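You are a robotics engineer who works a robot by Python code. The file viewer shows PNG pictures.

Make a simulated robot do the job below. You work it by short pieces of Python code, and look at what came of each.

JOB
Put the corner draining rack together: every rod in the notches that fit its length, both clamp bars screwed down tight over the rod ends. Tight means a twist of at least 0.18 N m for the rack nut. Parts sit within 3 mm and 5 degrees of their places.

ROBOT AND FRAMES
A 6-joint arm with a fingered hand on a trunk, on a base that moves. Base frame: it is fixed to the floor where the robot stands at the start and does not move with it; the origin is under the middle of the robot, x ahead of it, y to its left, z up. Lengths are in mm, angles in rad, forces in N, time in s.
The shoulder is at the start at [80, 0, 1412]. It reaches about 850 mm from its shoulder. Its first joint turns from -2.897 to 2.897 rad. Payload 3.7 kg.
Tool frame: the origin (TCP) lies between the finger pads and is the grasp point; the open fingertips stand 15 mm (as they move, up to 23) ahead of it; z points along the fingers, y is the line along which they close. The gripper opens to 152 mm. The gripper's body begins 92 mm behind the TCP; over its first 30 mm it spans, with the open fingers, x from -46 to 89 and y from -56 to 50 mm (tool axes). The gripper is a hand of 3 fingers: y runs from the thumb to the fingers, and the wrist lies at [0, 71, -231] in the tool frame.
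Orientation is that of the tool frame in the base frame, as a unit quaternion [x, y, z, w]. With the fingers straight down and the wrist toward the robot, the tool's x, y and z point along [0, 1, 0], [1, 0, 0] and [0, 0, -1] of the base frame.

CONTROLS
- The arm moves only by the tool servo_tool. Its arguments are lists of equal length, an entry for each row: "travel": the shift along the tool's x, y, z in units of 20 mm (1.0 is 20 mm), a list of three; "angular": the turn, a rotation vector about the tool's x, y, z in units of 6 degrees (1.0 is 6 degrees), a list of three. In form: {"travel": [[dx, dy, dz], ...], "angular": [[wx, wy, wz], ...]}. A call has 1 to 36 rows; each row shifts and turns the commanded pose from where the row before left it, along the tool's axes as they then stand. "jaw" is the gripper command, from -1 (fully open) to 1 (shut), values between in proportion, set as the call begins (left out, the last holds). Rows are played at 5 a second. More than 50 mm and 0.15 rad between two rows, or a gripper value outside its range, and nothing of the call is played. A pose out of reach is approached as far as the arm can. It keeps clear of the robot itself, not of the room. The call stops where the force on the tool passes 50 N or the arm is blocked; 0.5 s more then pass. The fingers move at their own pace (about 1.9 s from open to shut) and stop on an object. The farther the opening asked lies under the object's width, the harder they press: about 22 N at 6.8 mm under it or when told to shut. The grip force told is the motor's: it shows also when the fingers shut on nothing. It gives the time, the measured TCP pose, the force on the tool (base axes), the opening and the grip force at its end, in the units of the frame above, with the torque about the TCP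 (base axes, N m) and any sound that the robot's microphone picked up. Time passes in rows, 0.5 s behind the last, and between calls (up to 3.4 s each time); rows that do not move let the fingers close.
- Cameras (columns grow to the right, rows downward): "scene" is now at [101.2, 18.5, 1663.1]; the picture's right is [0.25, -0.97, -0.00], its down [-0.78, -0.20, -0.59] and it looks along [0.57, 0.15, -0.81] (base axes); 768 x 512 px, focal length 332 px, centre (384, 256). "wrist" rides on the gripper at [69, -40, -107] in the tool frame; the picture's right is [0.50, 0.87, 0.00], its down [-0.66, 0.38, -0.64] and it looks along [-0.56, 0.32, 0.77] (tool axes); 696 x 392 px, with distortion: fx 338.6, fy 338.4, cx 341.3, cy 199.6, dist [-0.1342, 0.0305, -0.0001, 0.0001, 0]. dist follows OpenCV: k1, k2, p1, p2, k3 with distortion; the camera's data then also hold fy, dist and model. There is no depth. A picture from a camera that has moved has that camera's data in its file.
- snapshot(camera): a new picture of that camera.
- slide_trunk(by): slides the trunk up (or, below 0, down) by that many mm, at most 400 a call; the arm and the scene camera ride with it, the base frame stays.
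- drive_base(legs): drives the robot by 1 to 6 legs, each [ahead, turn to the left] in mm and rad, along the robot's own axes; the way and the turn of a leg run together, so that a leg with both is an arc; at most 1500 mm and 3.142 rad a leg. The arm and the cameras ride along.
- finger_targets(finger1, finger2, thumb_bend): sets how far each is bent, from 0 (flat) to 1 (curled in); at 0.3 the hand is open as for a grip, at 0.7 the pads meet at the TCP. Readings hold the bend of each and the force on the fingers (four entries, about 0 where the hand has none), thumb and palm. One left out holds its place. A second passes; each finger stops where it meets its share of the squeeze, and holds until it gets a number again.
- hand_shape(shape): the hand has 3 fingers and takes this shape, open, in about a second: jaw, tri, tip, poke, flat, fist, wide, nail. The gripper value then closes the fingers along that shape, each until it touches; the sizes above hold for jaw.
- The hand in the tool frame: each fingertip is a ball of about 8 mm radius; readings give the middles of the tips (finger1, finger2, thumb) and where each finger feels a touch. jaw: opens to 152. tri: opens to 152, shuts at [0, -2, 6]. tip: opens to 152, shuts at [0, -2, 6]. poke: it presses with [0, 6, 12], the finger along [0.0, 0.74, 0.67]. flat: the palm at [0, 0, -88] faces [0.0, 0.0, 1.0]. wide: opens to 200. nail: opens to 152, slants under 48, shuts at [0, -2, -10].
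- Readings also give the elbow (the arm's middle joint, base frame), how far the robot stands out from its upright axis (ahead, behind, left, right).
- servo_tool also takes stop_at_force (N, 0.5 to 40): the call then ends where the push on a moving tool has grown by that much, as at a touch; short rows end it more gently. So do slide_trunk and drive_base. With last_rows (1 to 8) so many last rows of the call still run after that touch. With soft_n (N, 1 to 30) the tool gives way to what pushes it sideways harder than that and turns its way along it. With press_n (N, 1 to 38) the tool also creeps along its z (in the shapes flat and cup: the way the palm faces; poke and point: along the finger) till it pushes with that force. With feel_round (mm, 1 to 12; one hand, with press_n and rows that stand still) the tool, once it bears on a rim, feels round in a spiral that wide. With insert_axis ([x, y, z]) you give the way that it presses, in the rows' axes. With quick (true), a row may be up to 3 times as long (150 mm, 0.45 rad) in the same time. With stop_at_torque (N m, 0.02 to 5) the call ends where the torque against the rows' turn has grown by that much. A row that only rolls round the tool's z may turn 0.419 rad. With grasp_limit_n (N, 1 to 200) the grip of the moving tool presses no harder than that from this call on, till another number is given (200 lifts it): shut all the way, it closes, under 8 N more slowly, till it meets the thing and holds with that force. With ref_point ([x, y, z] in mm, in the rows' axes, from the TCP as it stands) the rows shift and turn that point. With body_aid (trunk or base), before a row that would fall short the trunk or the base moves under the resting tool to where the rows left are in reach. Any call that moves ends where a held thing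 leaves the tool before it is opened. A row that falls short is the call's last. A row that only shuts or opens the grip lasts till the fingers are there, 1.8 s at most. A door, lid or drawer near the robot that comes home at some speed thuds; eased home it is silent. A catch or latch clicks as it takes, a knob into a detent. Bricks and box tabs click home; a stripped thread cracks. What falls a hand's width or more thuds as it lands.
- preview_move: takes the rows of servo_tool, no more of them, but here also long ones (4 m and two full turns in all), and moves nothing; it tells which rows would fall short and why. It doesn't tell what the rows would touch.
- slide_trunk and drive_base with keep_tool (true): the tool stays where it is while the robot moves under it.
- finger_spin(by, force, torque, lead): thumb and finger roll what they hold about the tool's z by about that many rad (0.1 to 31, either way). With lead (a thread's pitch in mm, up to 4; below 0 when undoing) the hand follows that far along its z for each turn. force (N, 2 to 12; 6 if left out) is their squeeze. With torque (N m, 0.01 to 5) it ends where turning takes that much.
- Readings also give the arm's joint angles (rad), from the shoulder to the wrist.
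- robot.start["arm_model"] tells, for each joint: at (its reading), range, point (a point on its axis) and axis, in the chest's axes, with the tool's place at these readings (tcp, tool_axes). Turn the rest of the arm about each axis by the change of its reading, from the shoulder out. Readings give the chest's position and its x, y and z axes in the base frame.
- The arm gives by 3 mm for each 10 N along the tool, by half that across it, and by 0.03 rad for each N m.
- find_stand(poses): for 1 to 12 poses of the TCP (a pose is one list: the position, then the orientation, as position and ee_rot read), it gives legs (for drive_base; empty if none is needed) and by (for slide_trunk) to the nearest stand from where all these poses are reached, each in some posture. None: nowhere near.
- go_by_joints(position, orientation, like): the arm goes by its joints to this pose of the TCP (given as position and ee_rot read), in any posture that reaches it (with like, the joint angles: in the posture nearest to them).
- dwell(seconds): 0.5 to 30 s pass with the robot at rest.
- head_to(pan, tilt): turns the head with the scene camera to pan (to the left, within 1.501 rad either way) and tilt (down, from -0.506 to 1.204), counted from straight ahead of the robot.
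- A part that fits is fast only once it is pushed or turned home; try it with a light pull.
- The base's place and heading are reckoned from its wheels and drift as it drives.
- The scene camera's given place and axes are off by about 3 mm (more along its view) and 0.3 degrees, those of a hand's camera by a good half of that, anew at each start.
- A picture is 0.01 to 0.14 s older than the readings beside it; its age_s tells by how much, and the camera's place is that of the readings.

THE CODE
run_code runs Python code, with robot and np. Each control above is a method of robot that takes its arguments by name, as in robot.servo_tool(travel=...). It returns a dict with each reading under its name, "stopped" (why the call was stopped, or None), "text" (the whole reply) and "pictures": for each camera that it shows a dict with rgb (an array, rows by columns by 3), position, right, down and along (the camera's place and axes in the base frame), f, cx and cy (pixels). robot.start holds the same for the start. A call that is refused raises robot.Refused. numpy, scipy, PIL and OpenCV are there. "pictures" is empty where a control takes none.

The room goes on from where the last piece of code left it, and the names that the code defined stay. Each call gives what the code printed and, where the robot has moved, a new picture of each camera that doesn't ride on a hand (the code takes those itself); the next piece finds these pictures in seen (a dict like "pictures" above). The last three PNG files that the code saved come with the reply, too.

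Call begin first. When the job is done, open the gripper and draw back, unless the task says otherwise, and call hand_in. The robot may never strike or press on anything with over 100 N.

Request:
begin()

```text
The code runs in /workdir/runs/start0.
clock: 0.0
position: [495.3, -245.4, 922.5]
ee_rot: [0.706, 0.708, 0.0, 0.0]
force: [-0.6, -0.4, 0.0]
ft_torque: [-0.01, -0.03, 0.0]
finger_gap: 151.8
finger_force: 0.0
shape: jaw
bend: [0.3, 0.3, 0.3]
finger forces: [0.0, 0.0, 0.0, 0.1, 0.1, 0.0]
fingertips: [[73.3, 42.2, 6.7], [-72.8, 42.3, 6.1], [0.0, -83.2, 6.4]]
joint angles: [0.466, 0.929, 0.0, 0.459, -0.325, -2.011, -0.51]
elbow: [344.2, -130.4, 1235.3]
trunk travel left (down, up): [-772.0, 68.0]
robot x, y, heading: [-1.4, 1.8, -0.004]
stands out: [628.0, 268.0, 304.0, 330.0]
chest position: [-0.7, -1.5, 1411.3]
chest axes: [[1.0, 0.0, 0.0], [0.0, 1.0, 0.0001], [0.0, -0.0001, 1.0]]
head pan, tilt: [0.257, 0.935]
at 0 s; pictures: scene
```

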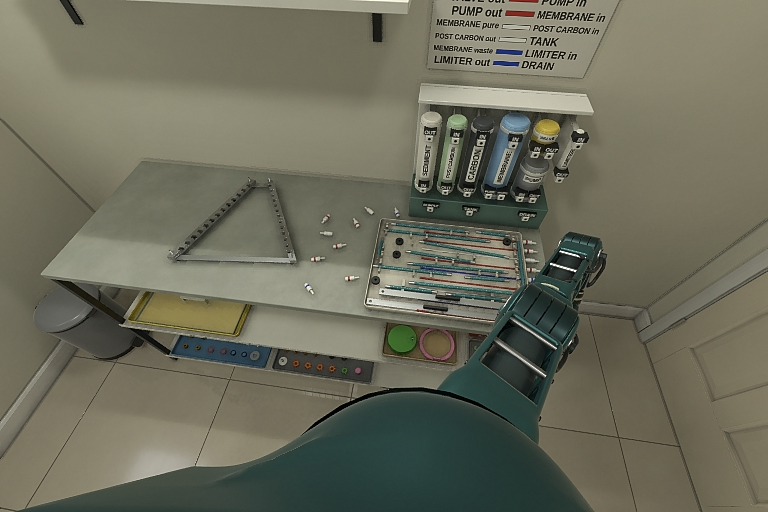

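```python
import pprint
s=robot.start
for k,v in s.items():
    if k not in('pictures','text'): print(k, v)
for c,p in s['pictures'].items():
    print(c,{k:v for k,v in p.items() if k!='rgb'})
from PIL import Image
r=robot.snapshot(camera='wrist')
print(r['text'])
p=r['pictures']['wrist']
print({k:v for k,v in p.items() if k!='rgb'})
Image.fromarray(p['rgb']).resize((1392,784),Image.LANCZOS).save('w.png')
im=Image.fromarray(s['pictures']['scene']['rgb'])
im.crop((340,190,560,350)).resize((1320,960),Image.LANCZOS).save('a.png')
im.crop((150,160,370,320)).resize((1320,960),Image.LANCZOS).save('b.png')
```

```text
stopped None
clock 0.0
position [495.3, -245.4, 922.5]
ee_rot [0.706, 0.708, 0.0, 0.0]
force [-0.6, -0.4, 0.0]
ft_torque [-0.01, -0.03, 0.0]
finger_gap 151.8
finger_force 0.0
shape jaw
bend [0.3, 0.3, 0.3]
finger forces [0.0, 0.0, 0.0, 0.1, 0.1, 0.0]
fingertips [[73.3, 42.2, 6.7], [-72.8, 42.3, 6.1], [0.0, -83.2, 6.4]]
joint angles [0.466, 0.929, 0.0, 0.459, -0.325, -2.011, -0.51]
elbow [344.2, -130.4, 1235.3]
trunk travel left (down, up) [-772.0, 68.0]
robot x, y, heading [-1.4, 1.8, -0.004]
stands out [628.0, 268.0, 304.0, 330.0]
chest position [-0.7, -1.5, 1411.3]
chest axes [[1.0, 0.0, 0.0], [0.0, 1.0, 0.0001], [0.0, -0.0001, 1.0]]
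head pan, tilt [0.257, 0.935]
arm_model {'at': [0.4653, 0.92869, 0.0, 0.45885, -0.32428, -2.0101, -0.50929], 'range': [[-2.86234, 2.86234], [-1.15192, 2.16421], [0.0, 0.0], [0.03491, 2.56563], [-2.86234, 2.86234], [-2.00713, 0.95993], [-3.00197, 3.00197]], 'point': [[79.9, 0.1, 98.3], [79.9, 0.1, 0.1], [153.2, -36.7, -61.3], [343.0, -131.9, -176.2], [410.9, -166.0, -226.0], [567.2, -244.5, -258.4], [522.3, -244.5, -312.0]], 'axis': [[0.0, -0.0001, -1.0], [-0.4487, -0.8937, 0.0001], [0.0, 0.0, 0.0], [-0.4487, -0.8937, 0.0001], [0.8787, -0.4412, -0.1821], [-0.3734, -0.8731, 0.3134], [-0.6427, -0.0001, -0.7661]], 'slides': [False, False, False, False, False, False, False], 'tcp': [496.6, -244.6, -489.0], 'tool_axes': [[-0.0001, 1.0, 0.0], [1.0, 0.0001, 0.0001], [0.0001, 0.0, -1.0]]}
scene {'position': array([ 101.2,   18.5, 1663.1]), 'right': array([ 2.545e-01, -9.671e-01, -1.000e-04]), 'down': array([-0.7785, -0.2048, -0.5933]), 'along': array([ 0.5737,  0.1511, -0.805 ]), 'f': 332.0, 'cx': 384.0, 'cy': 256.0, 'age_s': 0.111}
wrist {'position': array([ 454.2, -175.1, 1027.8]), 'right': array([ 0.8662,  0.4997, -0.0012]), 'down': array([ 0.3833, -0.663 ,  0.643 ]), 'along': array([ 0.3205, -0.5574, -0.7659]), 'f': 338.6, 'cx': 341.3, 'cy': 199.6, 'fy': 338.4, 'dist': array([-1.342e-01,  3.050e-02, -1.000e-04,  1.000e-04,  0.000e+00]), 'model': 'radial', 'age_s': 0.106}
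taken
{'position': array([ 454.2, -175.1, 1027.8]), 'right': array([ 0.8662,  0.4997, -0.0012]), 'down': array([ 0.3833, -0.663 ,  0.643 ]), 'along': array([ 0.3205, -0.5574, -0.7659]), 'f': 338.6, 'cx': 341.3, 'cy': 199.6, 'fy': 338.4, 'dist': array([-1.342e-01,  3.050e-02, -1.000e-04,  1.000e-04,  0.000e+00]), 'model': 'radial', 'age_s': 0.106}
at 0 s; pictures: w.png, a.png, b.png
```

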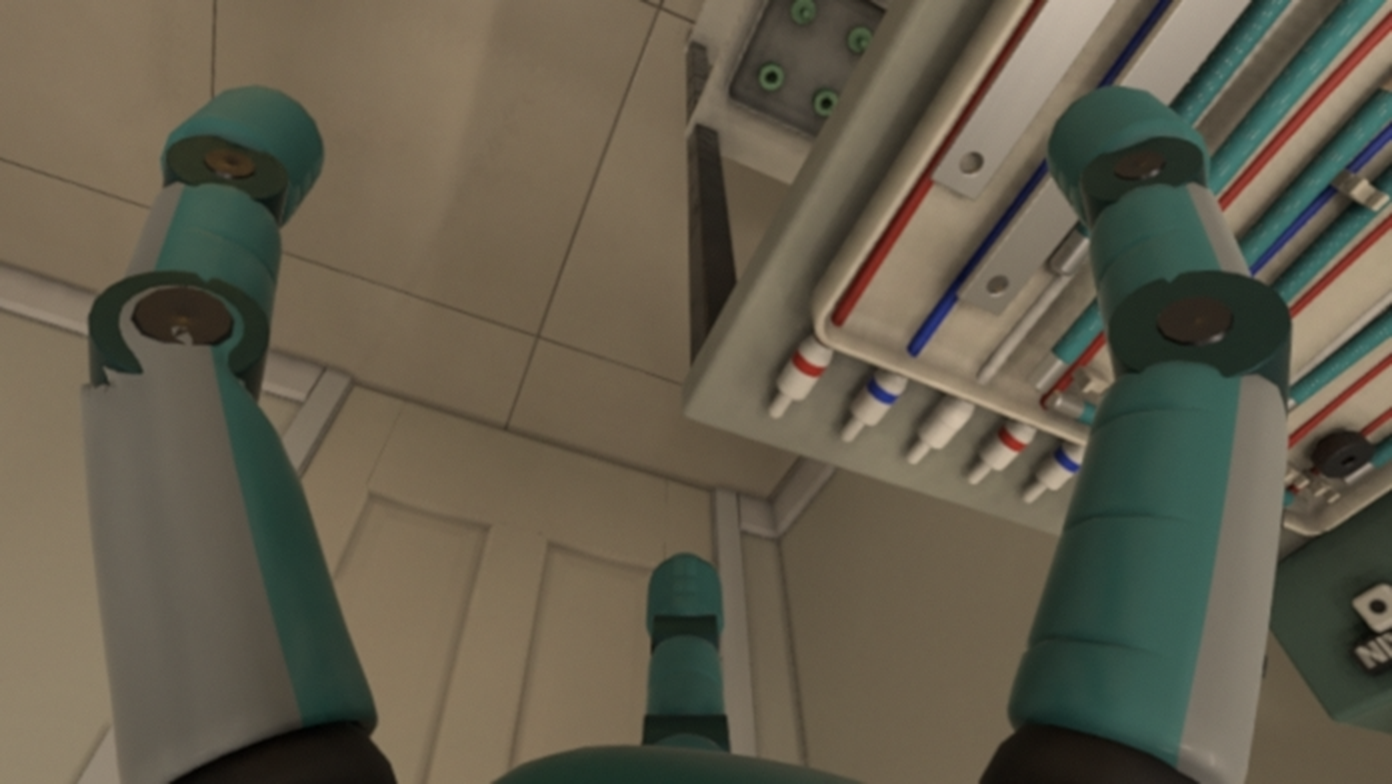

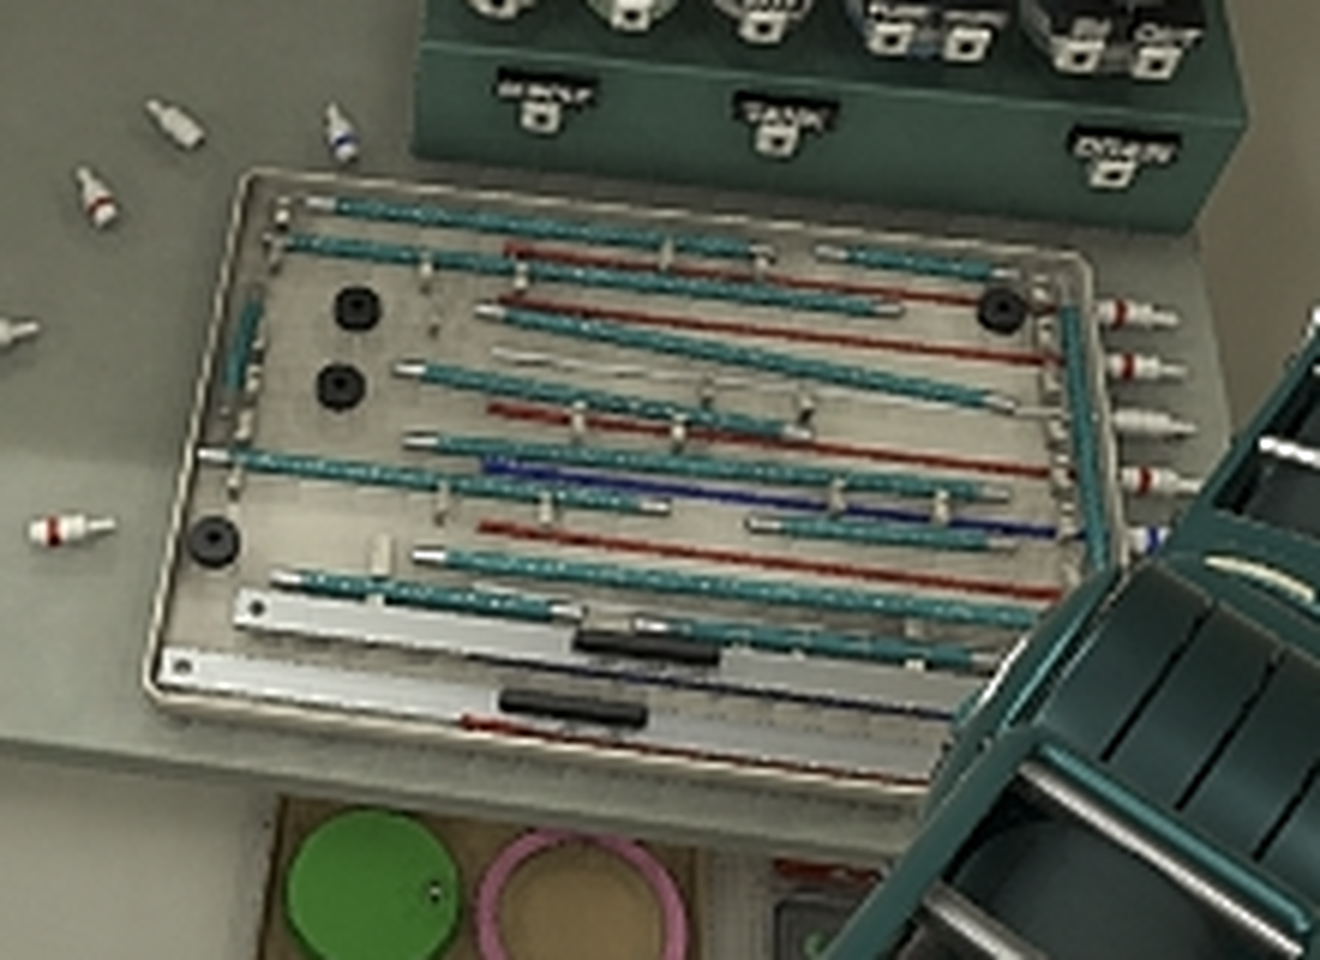

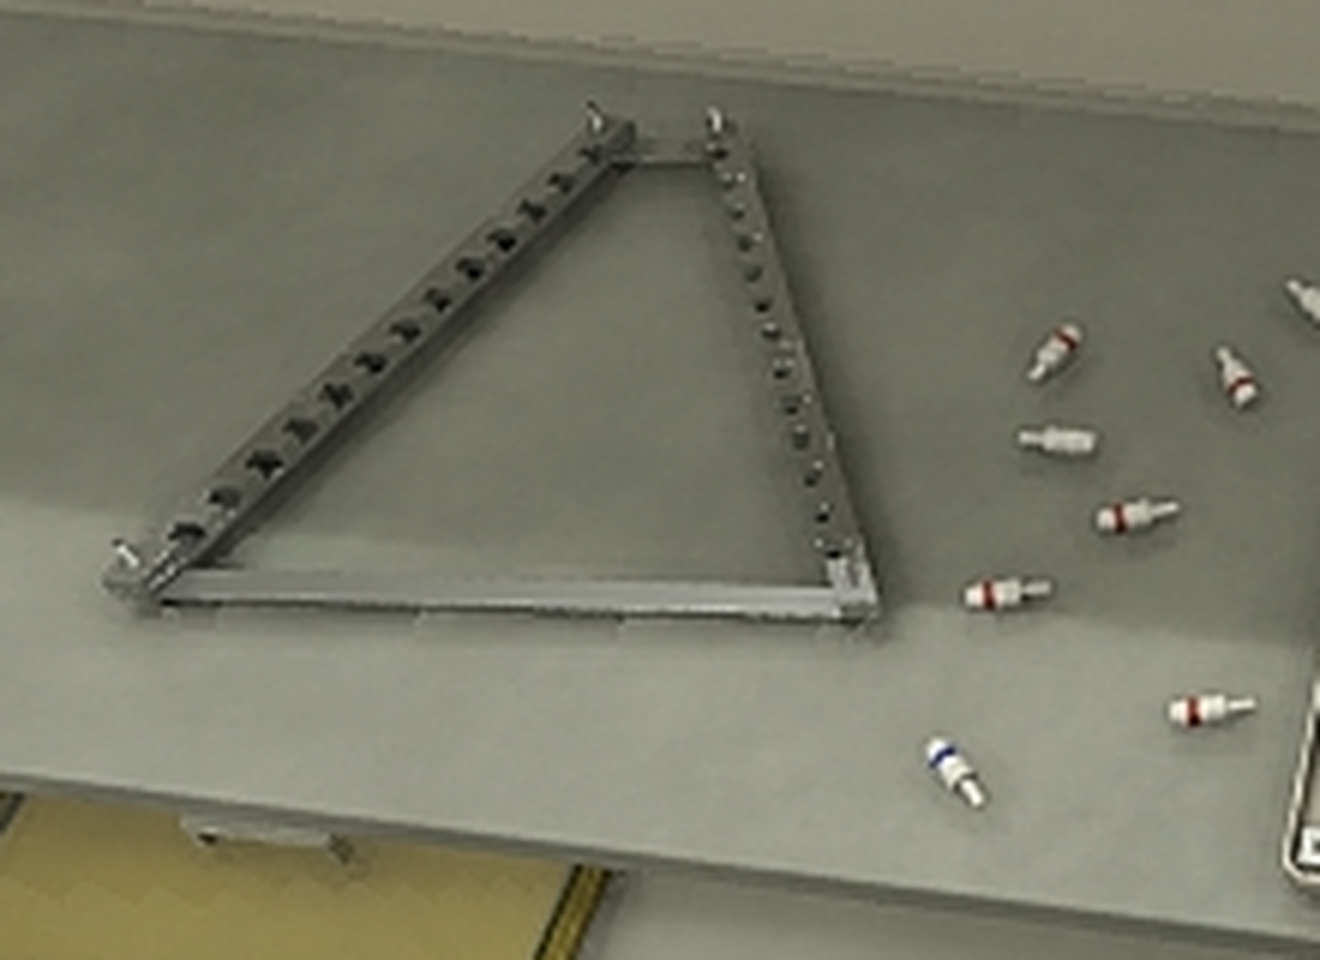

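```python
import time, cv2
from scipy.spatial.transform import Rotation as Rot
from PIL import Image, ImageDraw
def ray(p,uv):
    u,v=uv
    if 'dist' in p and p['dist'] is not None:
        K=np.array([[p['f'],0,p['cx']],[0,p.get('fy',p['f']),p['cy']],[0,0,1]])
        x,y=cv2.undistortPointsIter(np.array([[[u,v]]],float),K,np.array(p['dist'],float),None,None,(3,50,1e-9))[0,0]
    else:
        x=(u-p['cx'])/p['f']; y=(v-p['cy'])/p['f']
    d=np.array(p['along'])+x*np.array(p['right'])+y*np.array(p['down'])
    return np.array(p['position'],float), d/np.linalg.norm(d)
def onz(p,uv,z):
    o,d=ray(p,uv); return o+d*(z-o[2])/d[2]
def proj(p,P):
    P=np.asarray(P,float); q=P-np.array(p['position'])
    z=q@np.array(p['along']); x=q@np.array(p['right'])/z; y=q@np.array(p['down'])/z
    if 'dist' in p and p['dist'] is not None:
        k1,k2,p1,p2,k3=p['dist']; r2=x*x+y*y; f=1+k1*r2+k2*r2*r2+k3*r2**3
        x,y=x*f+2*p1*x*y+p2*(r2+2*x*x), y*f+p1*(r2+2*y*y)+2*p2*x*y
    return np.stack([p['cx']+p['f']*x,p['cy']+p.get('fy',p['f'])*y],-1)
def tri(obs):
    A=np.zeros((3,3));b=np.zeros(3);rs=[]
    for p,uv in obs:
        o,d=ray(p,uv);M=np.eye(3)-np.outer(d,d);A+=M;b+=M@o;rs.append((o,M))
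    X=np.linalg.solve(A,b)
    return X,[float(np.linalg.norm(M@(X-o))) for o,M in rs]
S0=robot.start['pictures']['scene']; W0=robot.start['pictures']['wrist']
print(tri([(S0,(340+1000/6,190+310/6)),(W0,(1340/2,453/2))]))
print(tri([(S0,(340+1175/6,190+320/6)),(W0,(1030/2,497/2))]))
for z in (740,760,780,800):
    print(z,onz(S0,(340+1000/6,190+310/6),z),onz(W0,(1340/2,453/2),z))
```

```text
(array([ 877.87624392, -198.51398259,  798.9851182 ]), [1.795899792237557, 1.7958997922375208])
(array([1089.75236828, -419.68789507,  551.05643452]), [47.58797290812283, 47.587972908122914])
740 [ 931.82624978 -215.26506767  740.        ] [ 985.2043051  -202.40088799  740.        ]
760 [ 913.82979761 -210.20028449  760.        ] [ 948.3033805  -200.50367548  760.        ]
780 [ 895.83334544 -205.13550131  780.        ] [ 911.40245589 -198.60646298  780.        ]
800 [ 877.83689327 -200.07071813  800.        ] [ 874.50153128 -196.70925047  800.        ]
at 0 s; pictures: none, as the robot has not moved
```

```python
z=785
for n,uv in dict(tabFL=(42,273),tabBL=(143,160),tabFR=(500,328),trayFL=(364,306),trayBL=(381,218),trayBR=(521,233),rackFL=(168,258),rackFR=(296,262),rackBL=(250,181),rackBR=(271,181),filtFL=(409,216),filtFR=(539,229)).items():
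    print(n,onz(S0,uv,z).round())
q=[0.7071,0.7071,0,0]
for ps in ([[620,100,800]+q,[900,100,800]+q,[620,-100,800]+q,[900,-100,800]+q],[[620,600,800]+q,[900,600,800]+q],[[620,0,800]+q,[900,0,800]+q,[620,650,800]+q,[900,650,800]+q]):
    print(robot.find_stand(poses=ps))
```

```text
tabFL [ 387. 1214.  785.]
tabBL [ 953. 1283.  785.]
tabFR [ 566. -199.  785.]
trayFL [534. 194. 785.]
trayBL [888. 237. 785.]
trayBR [ 943. -250.  785.]
rackFL [539. 865. 785.]
rackFR [631. 453. 785.]
rackBL [948. 788. 785.]
rackBR [969. 708. 785.]
filtFL [923. 142. 785.]
filtFR [ 978. -311.  785.]
{'stopped': None, 'text': 'legs: None\nby: None', 'legs': None, 'by': None, 'pictures': {}}
{'stopped': None, 'text': 'legs: None\nby: None', 'legs': None, 'by': None, 'pictures': {}}
{'stopped': None, 'text': 'legs: None\nby: None', 'legs': None, 'by': None, 'pictures': {}}
at 0 s; pictures: scene
```

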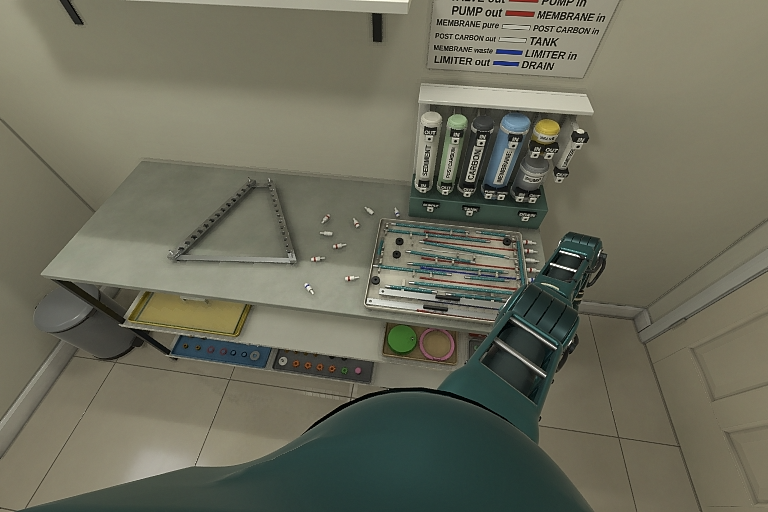

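```python
from scipy.optimize import least_squares
AM=robot.start['arm_model']
AT=np.array(AM['at']);RNG=np.array(AM['range']);PT=np.array(AM['point']);AX=np.array(AM['axis'])
TCP0=np.array(AM['tcp']);R0=np.array(AM['tool_axes']).T
R0=Rot.from_matrix(R0).as_matrix()
def fk(q,full=False):
    R=np.eye(3);t=np.zeros(3);pts=[]
    for i in range(7):
        pts.append(R@PT[i]+t)
        if i==2: continue
        Ri=Rot.from_rotvec(AX[i]/np.linalg.norm(AX[i])*(q[i]-AT[i])).as_matrix()
        t=R@(PT[i]-Ri@PT[i])+t; R=R@Ri
    if full: return R@TCP0+t,R@R0,np.array(pts)
    return R@TCP0+t,R@R0
IDX=[0,1,3,4,5,6]
def ik(p,R,q0):
    def f(x):
        q=np.zeros(7);q[IDX]=x;P,Rr=fk(q)
        return np.r_[P-p,200*Rot.from_matrix(Rr@R.T).as_rotvec()]
    lo=RNG[IDX,0];hi=RNG[IDX,1]
    s=least_squares(f,np.clip(np.array(q0)[IDX],lo+1e-3,hi-1e-3),bounds=(lo,hi))
    q=np.zeros(7);q[IDX]=s.x
    return q,np.linalg.norm(s.fun)
def Rdown(yaw_deg,tilt=0):
    # yaw: direction in which the thumb lies (tool -y), 0 = +x ; tilt: fingers lean toward the thumb side
    a=np.radians(yaw_deg); y=-np.array([np.cos(a),np.sin(a),0]); z=np.array([0,0,-1.]); x=np.cross(y,z)
    R=np.stack([x,y,z],1)
    return R@Rot.from_rotvec([np.radians(tilt),0,0]).as_matrix()
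print(Rdown(0,20))
for zc in (1411,1250,1150,1050):
  out=[]
  for x in range(300,860,50):
    q,e=ik(np.array([x,0,790-zc]),Rdown(0),[0,0.3,0,1.2,0,-0.5,2.5])
    q2,e2=ik(np.array([x,0,790-zc]),Rdown(0),[0,0.3,0,1.2,0,-0.5,-2.5])
    out.append((x,round(min(e,e2))))
    if x==600: print(q.round(2),q2.round(2))
  print(zc,out)
q=list(Rot.from_matrix(Rdown(7)).as_quat())
for ps in ([[620,100,800]+q,[900,100,800]+q,[620,-100,800]+q,[900,-100,800]+q],[[620,600,800]+q,[950,750,830]+q]):
    print(robot.find_stand(poses=ps)['text'])
```

```text
[[ 0.         -0.93969262  0.34202014]
 [-1.          0.          0.        ]
 [ 0.         -0.34202014 -0.93969262]]
[ 0.03  0.59  0.    0.6   0.13 -0.5   3.  ] [-0.03  0.59  0.    0.6  -0.13 -0.5  -3.  ]
1411 [(300, 7), (350, 10), (400, 11), (450, 12), (500, 13), (550, 12), (600, 9), (650, 23), (700, 57), (750, 92), (800, 128), (850, 166)]
[ 0.04  0.49  0.    1.42  0.11 -1.21  3.  ] [-0.04  0.49  0.    1.42 -0.11 -1.21 -3.  ]
1250 [(300, 14), (350, 18), (400, 21), (450, 23), (500, 23), (550, 23), (600, 22), (650, 20), (700, 16), (750, 28), (800, 62), (850, 99)]
[ 0.03  0.59  0.    1.63  0.08 -1.53  3.  ] [-0.03  0.59  0.    1.63 -0.08 -1.53 -3.  ]
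1150 [(300, 51), (350, 31), (400, 30), (450, 30), (500, 30), (550, 29), (600, 28), (650, 26), (700, 23), (750, 15), (800, 41), (850, 76)]
[-0.    0.78  0.    1.72  0.01 -1.8   3.  ] [ 0.01  0.78  0.    1.72 -0.01 -1.8  -3.  ]
1050 [(300, 113), (350, 83), (400, 57), (450, 44), (500, 32), (550, 30), (600, 30), (650, 30), (700, 27), (750, 17), (800, 33), (850, 65)]
legs: [[0.0, -0.321], [237.2, 0.0], [0.0, 0.583]]
by: -200.0
legs: None
by: None
at 0 s; pictures: scene
```

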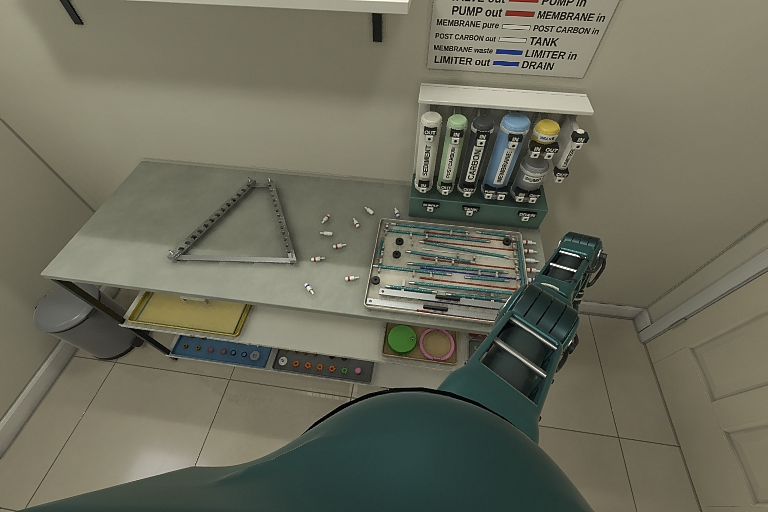

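```python
seeds=[[0,0.5,0,1.0,0,-1.0,2.6],[0,0.5,0,1.0,0,-1.0,-2.6],[0,0.5,0,1.0,0.8,-1.2,1.5],[0,0.5,0,1.0,-0.8,-1.2,-1.5],[0,0.9,0,0.5,0,-1.9,0],[0,0.5,0,1.0,2.5,0.7,0],[0,0.5,0,1.0,-2.5,0.7,0]]
def ikall(p,R,az=0):
    out=[]
    for s in seeds:
        s=list(s); s[0]=-az
        q,e=ik(p,R,s)
        if e<0.5 and not any(np.abs(q-o).max()<0.05 for o in out): out.append(q)
    return out
t=time.time()
for zc in (1300,1150):
  print('chest',zc)
  for yaw in (0,10,20,30,45,60,90,120,150,180):
    row=[]
    for x in (350,450,550,650,700,730,760,790):
        sol=ikall(np.array([x,0,800-zc]),Rdown(yaw))
        row.append('%d:%d'%(x,len(sol)))
        if x==650: s650=[s.round(2).tolist() for s in sol]
    print(yaw,row,s650)
print(time.time()-t)
```

```text
chest 1300
0 ['350:0', '450:0', '550:0', '650:0', '700:0', '730:0', '760:0', '790:0'] []
10 ['350:1', '450:1', '550:1', '650:1', '700:0', '730:0', '760:0', '790:0'] [[0.03, 0.66, 0.0, 0.96, 0.16, -0.94, 2.89]]
20 ['350:1', '450:1', '550:1', '650:1', '700:0', '730:0', '760:0', '790:0'] [[0.05, 0.68, 0.0, 0.93, 0.31, -0.97, 2.65]]
30 ['350:1', '450:1', '550:1', '650:1', '700:0', '730:0', '760:0', '790:0'] [[0.07, 0.71, 0.0, 0.87, 0.44, -1.02, 2.42]]
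45 ['350:1', '450:1', '550:1', '650:1', '700:0', '730:0', '760:0', '790:0'] [[0.1, 0.77, 0.0, 0.74, 0.59, -1.1, 2.1]]
60 ['350:1', '450:1', '550:1', '650:1', '700:0', '730:0', '760:0', '790:0'] [[0.11, 0.89, 0.0, 0.5, 0.7, -1.17, 1.77]]
90 ['350:0', '450:1', '550:1', '650:0', '700:0', '730:0', '760:0', '790:0'] []
120 ['350:0', '450:0', '550:1', '650:0', '700:0', '730:0', '760:0', '790:0'] []
150 ['350:0', '450:0', '550:0', '650:0', '700:0', '730:0', '760:0', '790:0'] []
180 ['350:0', '450:0', '550:1', '650:0', '700:0', '730:0', '760:0', '790:0'] []
chest 1150
0 ['350:0', '450:0', '550:0', '650:0', '700:0', '730:0', '760:0', '790:0'] []
10 ['350:0', '450:0', '550:1', '650:1', '700:1', '730:1', '760:0', '790:0'] [[0.03, 0.75, 0.0, 1.36, 0.13, -1.43, 2.97]]
20 ['350:0', '450:1', '550:1', '650:1', '700:1', '730:1', '760:0', '790:0'] [[0.05, 0.76, 0.0, 1.34, 0.25, -1.45, 2.8]]
30 ['350:0', '450:1', '550:1', '650:1', '700:1', '730:1', '760:0', '790:0'] [[0.07, 0.78, 0.0, 1.3, 0.37, -1.48, 2.63]]
45 ['350:0', '450:1', '550:1', '650:1', '700:1', '730:0', '760:0', '790:0'] [[0.1, 0.82, 0.0, 1.22, 0.52, -1.55, 2.38]]
60 ['350:0', '450:0', '550:1', '650:1', '700:1', '730:0', '760:0', '790:0'] [[0.11, 0.87, 0.0, 1.11, 0.63, -1.64, 2.14]]
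90 ['350:0', '450:0', '550:0', '650:1', '700:0', '730:0', '760:0', '790:0'] [[0.12, 1.04, 0.0, 0.76, 0.72, -1.82, 1.62]]
120 ['350:0', '450:0', '550:0', '650:0', '700:0', '730:0', '760:0', '790:0'] []
150 ['350:0', '450:0', '550:0', '650:0', '700:0', '730:0', '760:0', '790:0'] []
180 ['350:0', '450:0', '550:0', '650:0', '700:0', '730:0', '760:0', '790:0'] []
41.96322464942932
at 0 s; pictures: none, as the robot has not moved
```

```python
ST={}
def upd(r):
    if 'position' in r and r.get('position') is not None:
        ST['p']=np.array(r['position'],float); ST['R']=Rot.from_quat(r['ee_rot']).as_matrix(); ST['r']=r
    return r
upd(robot.start)
def brief(r,extra=()):
    ks=['stopped','clock','position','force','ft_torque','finger_gap','finger_force','joint angles']+list(extra)
    print({k:r.get(k) for k in ks})
def rows_to(p,R,p0=None,R0_=None,step=40,astep=0.14,n=None):
    p0=ST['p'] if p0 is None else p0; Ra=ST['R'] if R0_ is None else R0_
    p=np.array(p,float); rv=Rot.from_matrix(Ra.T@R).as_rotvec()
    if n is None: n=int(max(1,np.ceil(np.linalg.norm(p-p0)/step),np.ceil(np.linalg.norm(rv)/astep)))
    tr=[];an=[];Rc=Ra
    for i in range(n):
        tr.append((Rc.T@(p-p0)/n/20).tolist()); an.append((np.degrees(rv/n)/6).tolist())
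        Rc=Rc@Rot.from_rotvec(rv/n).as_matrix()
    return tr,an
def move(p,R=None,step=40,astep=0.14,n=None,**kw):
    R=ST['R'] if R is None else R
    tr,an=rows_to(p,R,step=step,astep=astep,n=n)
    for i in range(0,len(tr),36):
        r=upd(robot.servo_tool(travel=tr[i:i+36],angular=an[i:i+36],**kw))
        if r['stopped']: break
    return r
r=move(ST['p']+[0,0,110]); brief(r); print(r['text']); print(r['pictures'].keys())
qs=ikall(np.array([480,-100,1020-1411]),Rdown(15),az=-0.25); print(qs)
r=upd(robot.go_by_joints(position=[480,-100,1020],orientation=list(Rot.from_matrix(Rdown(15)).as_quat()),like=list(qs[0]))); print(r['text'])
```

```text
{'stopped': None, 'clock': 0.7, 'position': [497.2, -244.3, 924.9], 'force': [0.2, 0.2, 0.7], 'ft_torque': [0.01, -0.01, 0.03], 'finger_gap': 151.8, 'finger_force': 0.1, 'joint angles': [0.464, 0.93, 0.0, 0.466, -0.325, -2.019, -0.511]}
clock: 0.7
position: [497.2, -244.3, 924.9]
ee_rot: [0.706, 0.708, 0.0, 0.0]
force: [0.2, 0.2, 0.7]
ft_torque: [0.01, -0.01, 0.03]
finger_gap: 151.8
finger_force: 0.1
shape: jaw
bend: [0.3, 0.3, 0.3]
finger forces: [0.0, 0.1, 0.1, 0.1, 0.1, 0.0]
fingertips: [[73.3, 42.2, 6.7], [-72.8, 42.3, 6.1], [0.0, -83.2, 6.4]]
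joint angles: [0.464, 0.93, 0.0, 0.466, -0.325, -2.019, -0.511]
elbow: [344.5, -131.3, 1239.8]
out of reach, approached as far as the arm can: row 1 (row 1: joint 5 at its end (1 is at the shoulder); short by 35.0 mm and 0.0 rad)
joints allow a turn about the tool's z of: [0.175, -2.443]
trunk travel left (down, up): [-772.0, 68.0]
robot x, y, heading: [-1.4, 1.8, -0.004]
stands out: [629.0, 268.0, 304.0, 330.0]
chest position: [-0.7, -1.5, 1411.3]
chest axes: [[1.0, 0.0, -0.0001], [0.0, 1.0, 0.0001], [0.0001, -0.0001, 1.0]]
head pan, tilt: [0.257, 0.935]
dict_keys([])
[array([ 0.34319958,  0.31051325,  0.        ,  2.01507679,  0.37828889,
       -1.71120742,  2.71006235])]
clock: 4.8
position: [480.2, -100.4, 1020.9]
ee_rot: [0.794, -0.608, 0.001, 0.001]
force: [0.8, 0.2, -1.0]
ft_torque: [0.0, 0.01, -0.02]
finger_gap: 151.8
finger_force: 0.1
shape: jaw
bend: [0.3, 0.3, 0.3]
finger forces: [0.0, 0.0, 0.1, 0.1, 0.0, 0.1]
fingertips: [[73.3, 42.2, 6.7], [-72.8, 42.3, 6.1], [0.0, -83.2, 6.4]]
joint angles: [0.342, 0.307, 0.0, 2.016, 0.375, -1.707, 2.707]
elbow: [209.0, -48.2, 1098.2]
trunk travel left (down, up): [-772.0, 68.0]
robot x, y, heading: [-1.4, 1.8, -0.004]
stands out: [573.0, 268.0, 304.0, 304.0]
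chest position: [-0.7, -1.5, 1411.3]
chest axes: [[1.0, 0.0, 0.0], [0.0, 1.0, 0.0001], [0.0, -0.0001, 1.0]]
head pan, tilt: [0.257, 0.935]
at 5 s; pictures: scene
```

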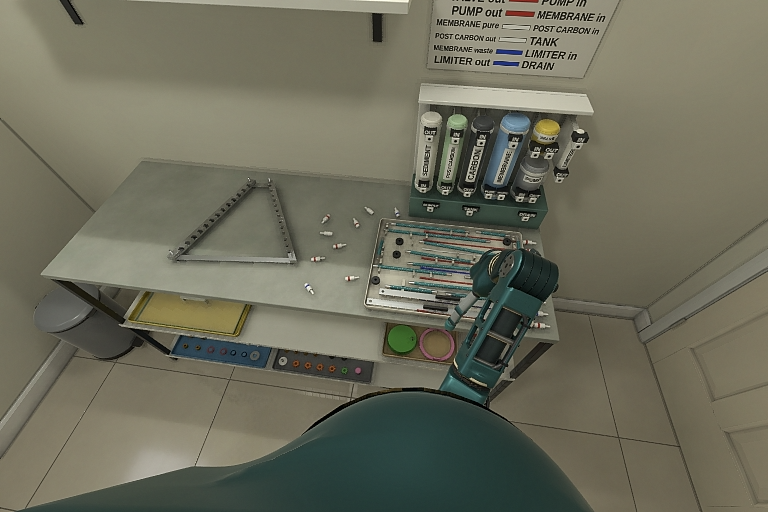

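```python
r=upd(robot.drive_base(legs=[[0,0.126],[170,0]])); print(r['text'])
PICS={}
def snap(name=None,cam='wrist',save=None,scale=2):
    r=robot.snapshot(camera=cam); p=r['pictures'][cam]
    if name: PICS[name]=p
    if save:
        h,w=p['rgb'].shape[:2]
        Image.fromarray(p['rgb']).resize((int(w*scale),int(h*scale)),Image.LANCZOS).save(save)
    return p
p=snap('t1',save='w.png')
```

```text
clock: 7.3
position: [660.3, -18.6, 1019.7]
ee_rot: [0.831, -0.556, 0.001, 0.001]
force: [0.5, 0.9, -0.4]
ft_torque: [-0.01, 0.0, 0.02]
finger_gap: 151.8
finger_force: 0.1
shape: jaw
bend: [0.3, 0.3, 0.3]
finger forces: [0.0, 0.0, 0.0, 0.0, 0.0, 0.0]
fingertips: [[73.3, 42.2, 6.7], [-72.8, 42.3, 6.1], [0.0, -83.2, 6.4]]
joint angles: [0.34, 0.309, 0.0, 2.016, 0.375, -1.709, 2.705]
elbow: [381.8, 3.8, 1097.3]
trunk travel left (down, up): [-772.0, 68.0]
robot x, y, heading: [170.8, 22.7, 0.121]
stands out: [574.0, 268.0, 304.0, 304.0]
chest position: [171.4, 19.8, 1412.2]
chest axes: [[0.992, 0.1266, -0.0019], [-0.1266, 0.992, 0.0], [0.0019, 0.0002, 1.0]]
head pan, tilt: [0.257, 0.935]
at 7 s; pictures: scene, w.png
```

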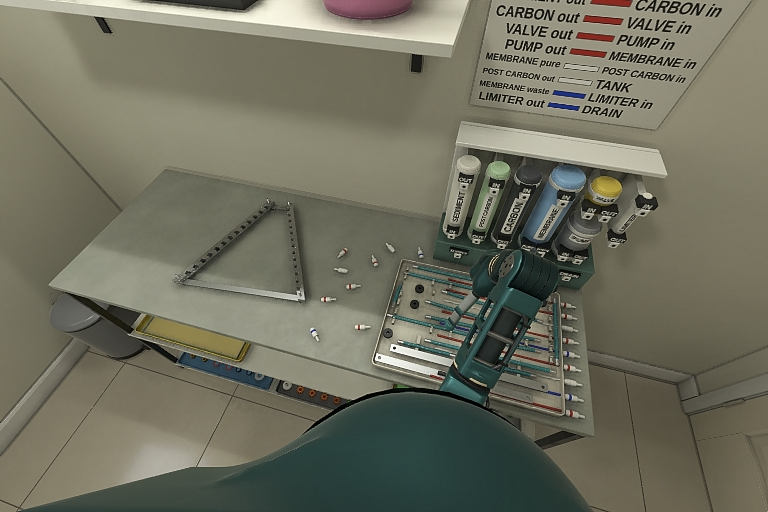

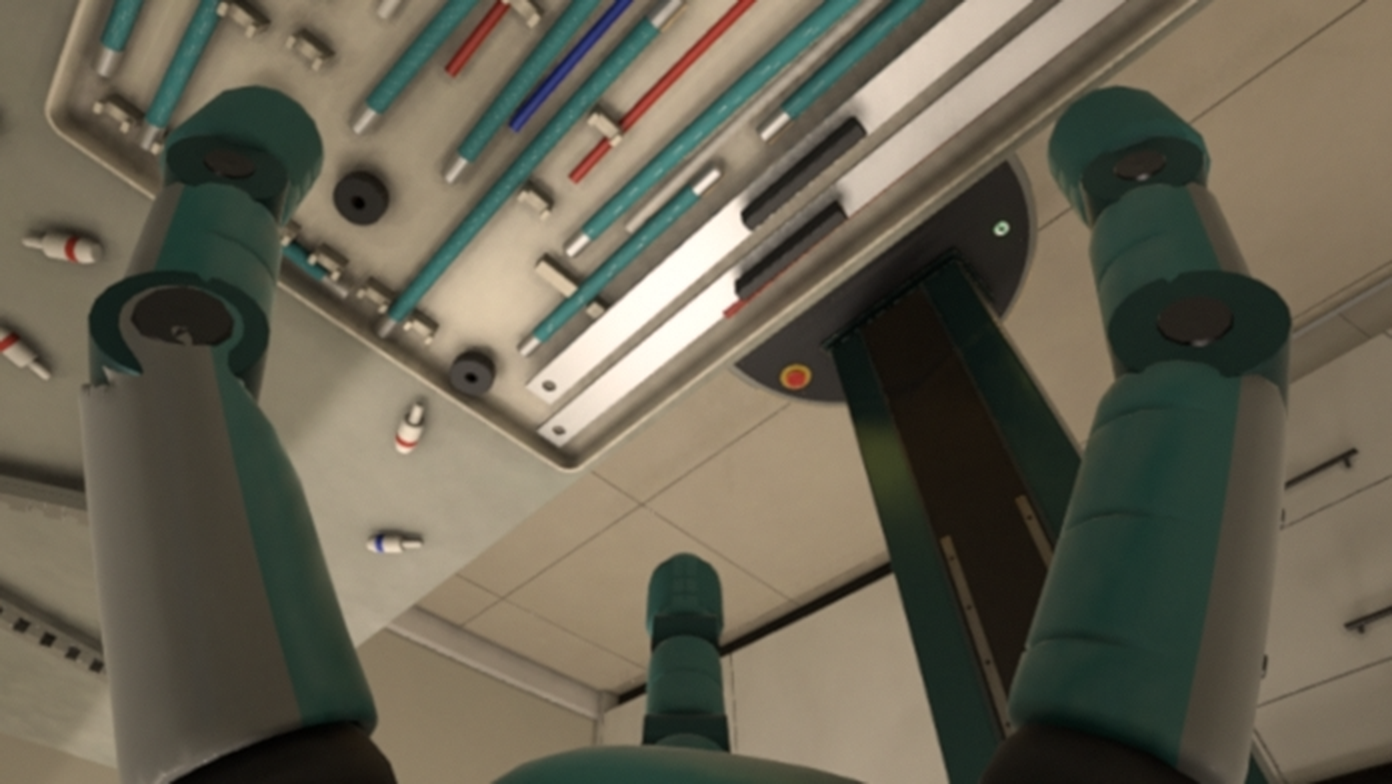

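```python
ims=[]
for sh in ('wide','flat','fist','nail'):
    r=upd(robot.hand_shape(shape=sh)); print(sh,r['fingertips'],r['bend'])
    ims.append(snap()['rgb'])
Image.fromarray(np.vstack([np.hstack(ims[:2]),np.hstack(ims[2:])])).save('w.png')
p=snap()
RC=ST['R'].T@np.stack([p['right'],p['down'],p['along']],1); RC=Rot.from_matrix(RC).as_matrix(); TC=ST['R'].T@(p['position']-ST['p'])
print(RC.T,TC)
```

```text
wide [[94.3, 54.0, -8.5], [-94.0, 53.9, -9.1], [0.4, -108.7, -10.8]] [0.09, 0.09, 0.03]
flat [[18.9, 10.6, 16.0], [-20.0, 11.4, 17.0], [-0.6, 29.0, -6.4]] [0.58, 0.58, 0.76]
fist [[-7.3, -4.2, -8.3], [11.7, -6.5, -24.3], [-0.6, 28.7, -37.1]] [0.8, 0.88, 1.0]
nail [[62.0, 36.4, 10.8], [-60.0, 35.2, 11.1], [0.0, -75.8, 8.8]] [0.36, 0.38, 0.31]
[[ 0.49959567  0.86625729 -0.00157396]
 [-0.66286288  0.38112122 -0.64448384]
 [-0.55768895  0.32302466  0.76461631]] [  68.03099604  -39.24603692 -105.47711678]
at 11 s; pictures: scene, w.png
```

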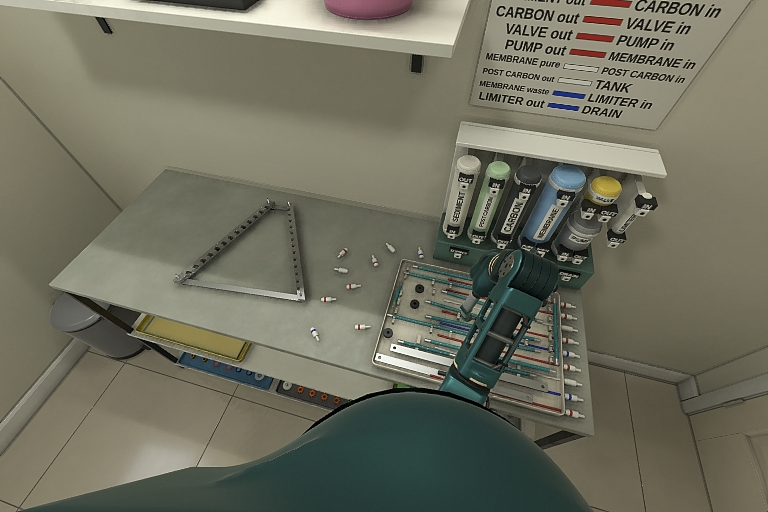

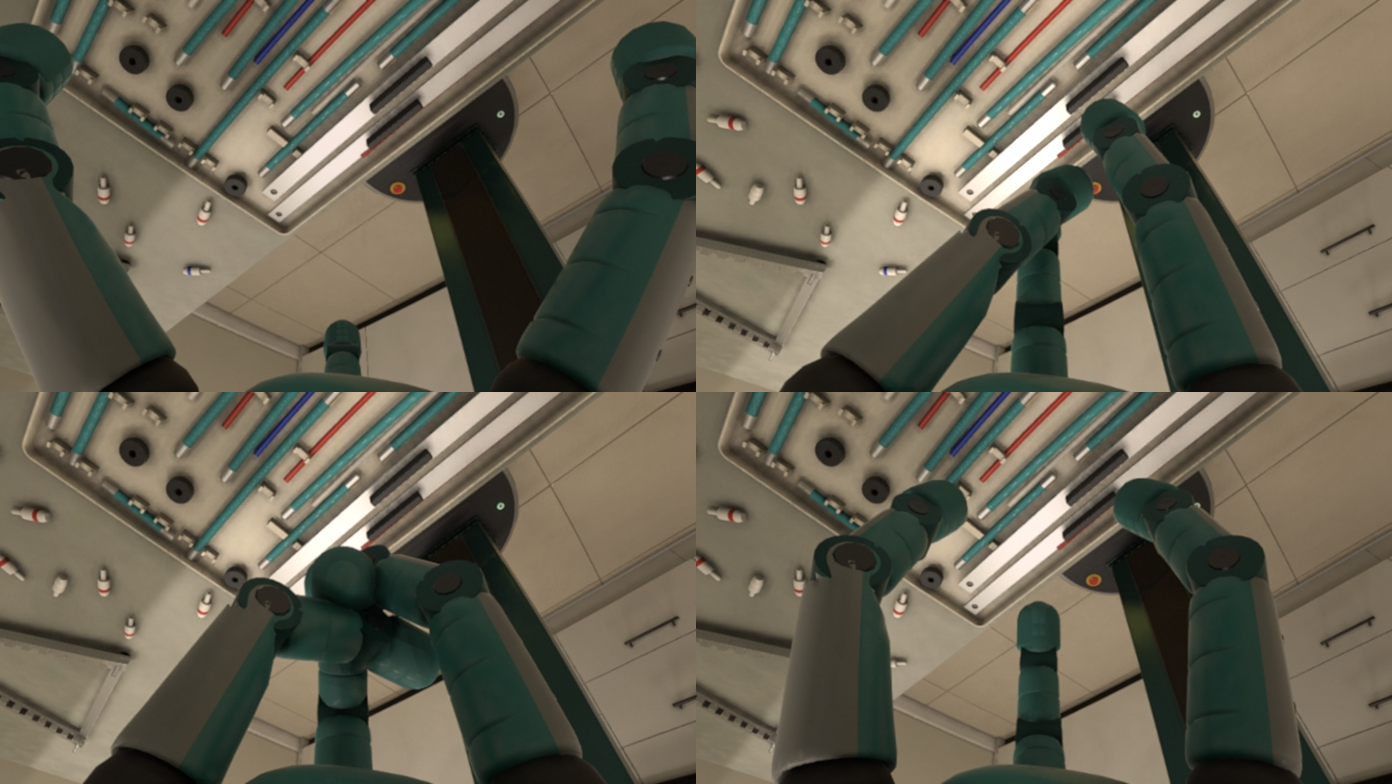

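```python
upd(robot.hand_shape(shape='wide'))
def chest():
    r=ST['r']; return np.array(r['chest position'],float), np.array(r['chest axes'],float).T
def curq(): return np.array(ST['r']['joint angles'],float)
def reach(p,R,q0=None,dz=0):
    c,A=chest(); c=c+[0,0,dz]
    A=Rot.from_matrix(A).as_matrix()
    return ik(A.T@(np.array(p)-c),A.T@R,curq() if q0 is None else q0)
def margin(q):
    return float(np.min(np.minimum(q[IDX]-RNG[IDX,0],RNG[IDX,1]-q[IDX])))
def campose(cpos,yaw):
    # camera straight down; the picture's up points along yaw
    a=np.radians(yaw); dn=-np.array([np.cos(a),np.sin(a),0]); al=np.array([0,0,-1.]); rt=np.cross(dn,al)
    R=np.stack([rt,dn,al],1)@RC.T
    return np.array(cpos)-R@TC,R
q,e=reach(ST['p'],ST['R']);print(q,curq(),e)
for dz in (0,-100):
 for yaw in (-90,-60,-30,0,30,60,90):
  for cp in ([640,100,1050],[780,100,1050],[680,-120,1050],[820,-120,1050]):
    p,R=campose(cp,yaw); q,e=reach(p,R,dz=dz)
    print(dz,yaw,cp,p.round(),q.round(2),round(e,1),round(margin(q),2))
```

```text
[ 0.34471518  0.30672107  0.          2.0192337   0.37793666 -1.710746
  2.70404407] [ 0.34   0.309  0.     2.016  0.375 -1.709  2.705] 3.691928384221181e-13
0 -90 [640, 100, 1050] [640.  92. 919.] [-0.23  0.16  0.    1.87 -0.57 -1.4   3.  ] 161.1 0.0
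0 -90 [780, 100, 1050] [780.  92. 919.] [-0.11  0.4   0.    1.45 -0.44 -1.07  3.  ] 161.6 0.0
0 -90 [680, -120, 1050] [ 680. -128.  919.] [ 0.3   0.12  0.    1.74 -0.43 -0.95  3.  ] 82.0 0.0
0 -90 [820, -120, 1050] [ 820. -128.  919.] [ 0.29  0.48  0.    1.22 -0.38 -0.75  3.  ] 100.9 0.0
0 -60 [640, 100, 1050] [644.  93. 919.] [-0.23 -0.04  0.    1.93 -0.43 -0.99  3.  ] 82.2 0.0
0 -60 [780, 100, 1050] [784.  93. 919.] [-0.14  0.31  0.    1.45 -0.41 -0.8   3.  ] 74.1 0.0
0 -60 [680, -120, 1050] [ 684. -127.  919.] [ 0.25 -0.01  0.    1.72 -0.47 -0.59  3.  ] 0.0 0.0
0 -60 [820, -120, 1050] [ 824. -127.  919.] [ 0.25  0.41  0.    1.17 -0.45 -0.47  3.  ] 13.8 0.0
0 -30 [640, 100, 1050] [647.  96. 919.] [-0.29 -0.18  0.    1.9  -0.47 -0.61  3.  ] 2.9 0.0
0 -30 [780, 100, 1050] [787.  96. 919.] [-0.15  0.21  0.    1.45 -0.3  -0.49  2.81] 0.0 0.19
0 -30 [680, -120, 1050] [ 687. -124.  919.] [ 0.57 -0.05  0.    1.77  0.8  -0.77  1.63] 0.0 0.8
0 -30 [820, -120, 1050] [ 827. -124.  919.] [ 0.42  0.35  0.    1.23  0.77 -0.57  1.65] 0.0 1.2
0 0 [640, 100, 1050] [648. 100. 919.] [ 0.09 -0.22  0.    1.93  0.84 -0.8   1.57] 0.0 0.64
0 0 [780, 100, 1050] [788. 100. 919.] [ 0.11  0.19  0.    1.47  0.88 -0.78  1.51] 0.0 1.1
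0 0 [680, -120, 1050] [ 688. -120.  919.] [ 0.81  0.12  0.    1.57  1.15 -1.39  1.13] 0.0 0.62
0 0 [820, -120, 1050] [ 828. -120.  919.] [ 0.61  0.51  0.    0.96  1.19 -1.13  1.  ] 0.0 0.88
0 30 [640, 100, 1050] [647. 104. 919.] [ 0.37 -0.04  0.    1.76  1.16 -1.48  1.12] 0.0 0.53
0 30 [780, 100, 1050] [787. 104. 919.] [ 0.29  0.38  0.    1.18  1.17 -1.35  1.01] 0.0 0.66
0 30 [680, -120, 1050] [ 687. -116.  919.] [ 0.87  0.4   0.    1.15  1.16 -1.88  0.77] 0.0 0.13
0 30 [820, -120, 1050] [ 827. -116.  919.] [ 0.68  0.9   0.    0.24  1.15 -1.46  0.46] 20.8 0.2
0 60 [640, 100, 1050] [644. 107. 919.] [ 0.42  0.23  0.    1.42  1.18 -1.98  0.84] 0.0 0.03
0 60 [780, 100, 1050] [784. 107. 919.] [ 0.34  0.88  0.    0.24  1.07 -1.66  0.38] 4.4 0.2
0 60 [680, -120, 1050] [ 684. -113.  919.] [ 0.81  0.89  0.    0.24  0.79 -2.    0.12] 7.1 0.01
0 60 [820, -120, 1050] [ 824. -113.  919.] [ 0.66  0.96  0.    0.24  0.89 -1.7   0.26] 71.0 0.2
0 90 [640, 100, 1050] [640. 108. 919.] [ 0.34  0.92  0.    0.03  0.7  -2.01 -0.04] 19.3 0.0
0 90 [780, 100, 1050] [780. 108. 919.] [ 0.29  0.95  0.    0.24  0.79 -1.87  0.16] 52.8 0.14
0 90 [680, -120, 1050] [ 680. -112.  919.] [ 0.71  1.03  0.    0.05  0.41 -2.01 -0.25] 47.0 0.0
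0 90 [820, -120, 1050] [ 820. -112.  919.] [ 0.6   1.02  0.    0.24  0.55 -1.88 -0.04] 114.1 0.13
-100 -90 [640, 100, 1050] [640.  92. 919.] [-0.39  0.33  0.    1.98 -0.91 -1.74  3.  ] 118.7 0.0
-100 -90 [780, 100, 1050] [780.  92. 919.] [-0.22  0.52  0.    1.6  -0.68 -1.39  3.  ] 133.9 0.0
-100 -90 [680, -120, 1050] [ 680. -128.  919.] [ 0.19  0.24  0.    1.93 -0.62 -1.29  3.  ] 55.4 0.0
-100 -90 [820, -120, 1050] [ 820. -128.  919.] [ 0.21  0.55  0.    1.43 -0.52 -1.06  3.  ] 79.2 0.0
-100 -60 [640, 100, 1050] [644.  93. 919.] [-0.38  0.11  0.    2.12 -0.66 -1.38  3.  ] 53.8 0.0
-100 -60 [780, 100, 1050] [784.  93. 919.] [-0.22  0.39  0.    1.66 -0.55 -1.11  3.  ] 51.0 0.0
-100 -60 [680, -120, 1050] [ 684. -127.  919.] [ 0.25  0.05  0.    2.04 -0.32 -0.95  2.79] 0.0 0.21
-100 -60 [820, -120, 1050] [ 824. -127.  919.] [ 0.21  0.44  0.    1.47 -0.42 -0.79  2.92] 0.0 0.08
-100 -30 [640, 100, 1050] [647.  96. 919.] [-0.31 -0.12  0.    2.23 -0.35 -0.97  2.82] 0.0 0.18
-100 -30 [780, 100, 1050] [787.  96. 919.] [-0.15  0.25  0.    1.78 -0.18 -0.85  2.67] 0.0 0.33
-100 -30 [680, -120, 1050] [ 687. -124.  919.] [ 0.57  0.01  0.    2.09  0.6  -1.06  1.94] 0.0 0.48
-100 -30 [820, -120, 1050] [ 827. -124.  919.] [ 0.42  0.37  0.    1.58  0.52 -0.87  1.98] 0.0 0.98
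-100 0 [640, 100, 1050] [648. 100. 919.] [ 0.09 -0.16  0.    2.27  0.64 -1.09  1.9 ] 0.0 0.3
-100 0 [780, 100, 1050] [788. 100. 919.] [ 0.11  0.23  0.    1.8   0.68 -1.04  1.84] 0.0 0.77
-100 0 [680, -120, 1050] [ 688. -120.  919.] [ 0.81  0.16  0.    1.89  1.12 -1.55  1.46] 0.0 0.46
-100 0 [820, -120, 1050] [ 828. -120.  919.] [ 0.61  0.5   0.    1.36  1.05 -1.3   1.38] 0.0 0.71
-100 30 [640, 100, 1050] [647. 104. 919.] [ 0.37  0.02  0.    2.08  1.16 -1.63  1.47] 0.0 0.37
-100 30 [780, 100, 1050] [787. 104. 919.] [ 0.29  0.4   0.    1.54  1.12 -1.5   1.35] 0.0 0.5
-100 30 [680, -120, 1050] [ 687. -116.  919.] [ 0.87  0.42  0.    1.51  1.29 -2.    1.15] 0.0 0.0
-100 30 [820, -120, 1050] [ 827. -116.  919.] [ 0.69  0.84  0.    0.71  1.18 -1.72  0.85] 0.0 0.29
-100 60 [640, 100, 1050] [644. 107. 919.] [ 0.4   0.22  0.    1.79  1.34 -2.01  1.23] 17.1 0.0
-100 60 [780, 100, 1050] [784. 107. 919.] [ 0.34  0.7   0.    1.    1.2  -1.93  0.92] 0.0 0.08
-100 60 [680, -120, 1050] [ 684. -113.  919.] [ 0.79  0.49  0.    1.28  1.22 -2.01  0.84] 86.0 0.0
-100 60 [820, -120, 1050] [ 824. -113.  919.] [ 0.67  1.1   0.    0.24  0.94 -1.9   0.38] 43.5 0.11
-100 90 [640, 100, 1050] [640. 108. 919.] [ 0.31  0.25  0.    1.66  1.29 -2.01  0.98] 103.1 0.0
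-100 90 [780, 100, 1050] [780. 108. 919.] [ 0.29  1.15  0.    0.1   0.83 -2.01  0.21] 26.0 0.0
-100 90 [680, -120, 1050] [ 680. -112.  919.] [ 0.69  1.13  0.    0.03  0.45 -2.01 -0.23] 72.1 0.0
-100 90 [820, -120, 1050] [ 820. -112.  919.] [ 0.6   1.2   0.    0.13  0.6  -2.01 -0.  ] 91.1 0.0
at 12 s; pictures: scene
```

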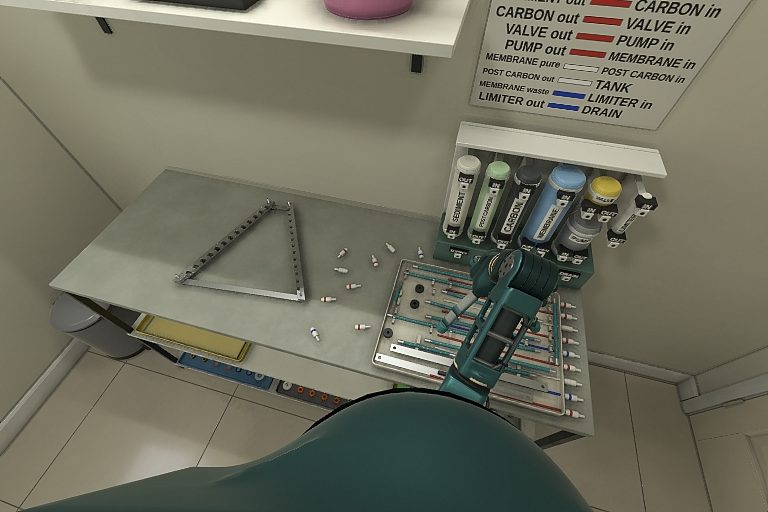

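```python
def pathcheck(p,R,n=6):
    q=curq(); p0=ST['p'];Ra=ST['R']; rv=Rot.from_matrix(Ra.T@R).as_rotvec(); worst=0;mm=9
    for i in range(1,n+1):
        q,e=reach(p0+(np.array(p)-p0)*i/n,Ra@Rot.from_rotvec(rv*i/n).as_matrix(),q); worst=max(worst,e);mm=min(mm,margin(q))
    return worst,mm,q
def go(p,R=None,quiet=True,**kw):
    R=ST['R'] if R is None else R
    w,m,q=pathcheck(p,R)
    if w>1: raise RuntimeError('unreachable %s %s'%(w,q.round(2)))
    r=move(p,R,**kw)
    err=np.linalg.norm(ST['p']-p)
    if r['stopped'] or 'out of reach' in r['text']:
        print('!!',r['stopped'],[l for l in r['text'].split('\n') if 'reach' in l]); 
    if not quiet: brief(r)
    return r
def still(n=2,**kw):
    return upd(robot.servo_tool(travel=[[0,0,0]]*n,angular=[[0,0,0]]*n,**kw))
p,R=campose([690,0,1150],7); go(p,R); still(); snap('T0',save='w.png')
for nm,cp in (('T1',[640,90,1060]),('T2',[760,100,1060]),('T3',[780,-90,1060]),('T4',[660,-110,1060])):
    p,R=campose(cp,7); go(p,R); still(); snap(nm); print(nm,PICS[nm]['position'],PICS[nm]['along'])
Image.fromarray(np.vstack([np.hstack([PICS['T2']['rgb'],PICS['T3']['rgb']]),np.hstack([PICS['T1']['rgb'],PICS['T4']['rgb']])])).save('a.png')
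```

```text
T1 [ 637.1   90.2 1058.2] [-0.0011 -0.0046 -1.    ]
T2 [ 759.8  101.1 1064.3] [-0.0058  0.0028 -1.    ]
T3 [ 776.7  -86.9 1063.5] [ 3.1e-03 -1.0e-04 -1.0e+00]
T4 [ 660.  -109.  1058.3] [ 0.0059 -0.001  -1.    ]
at 22 s; pictures: scene, w.png, a.png
```

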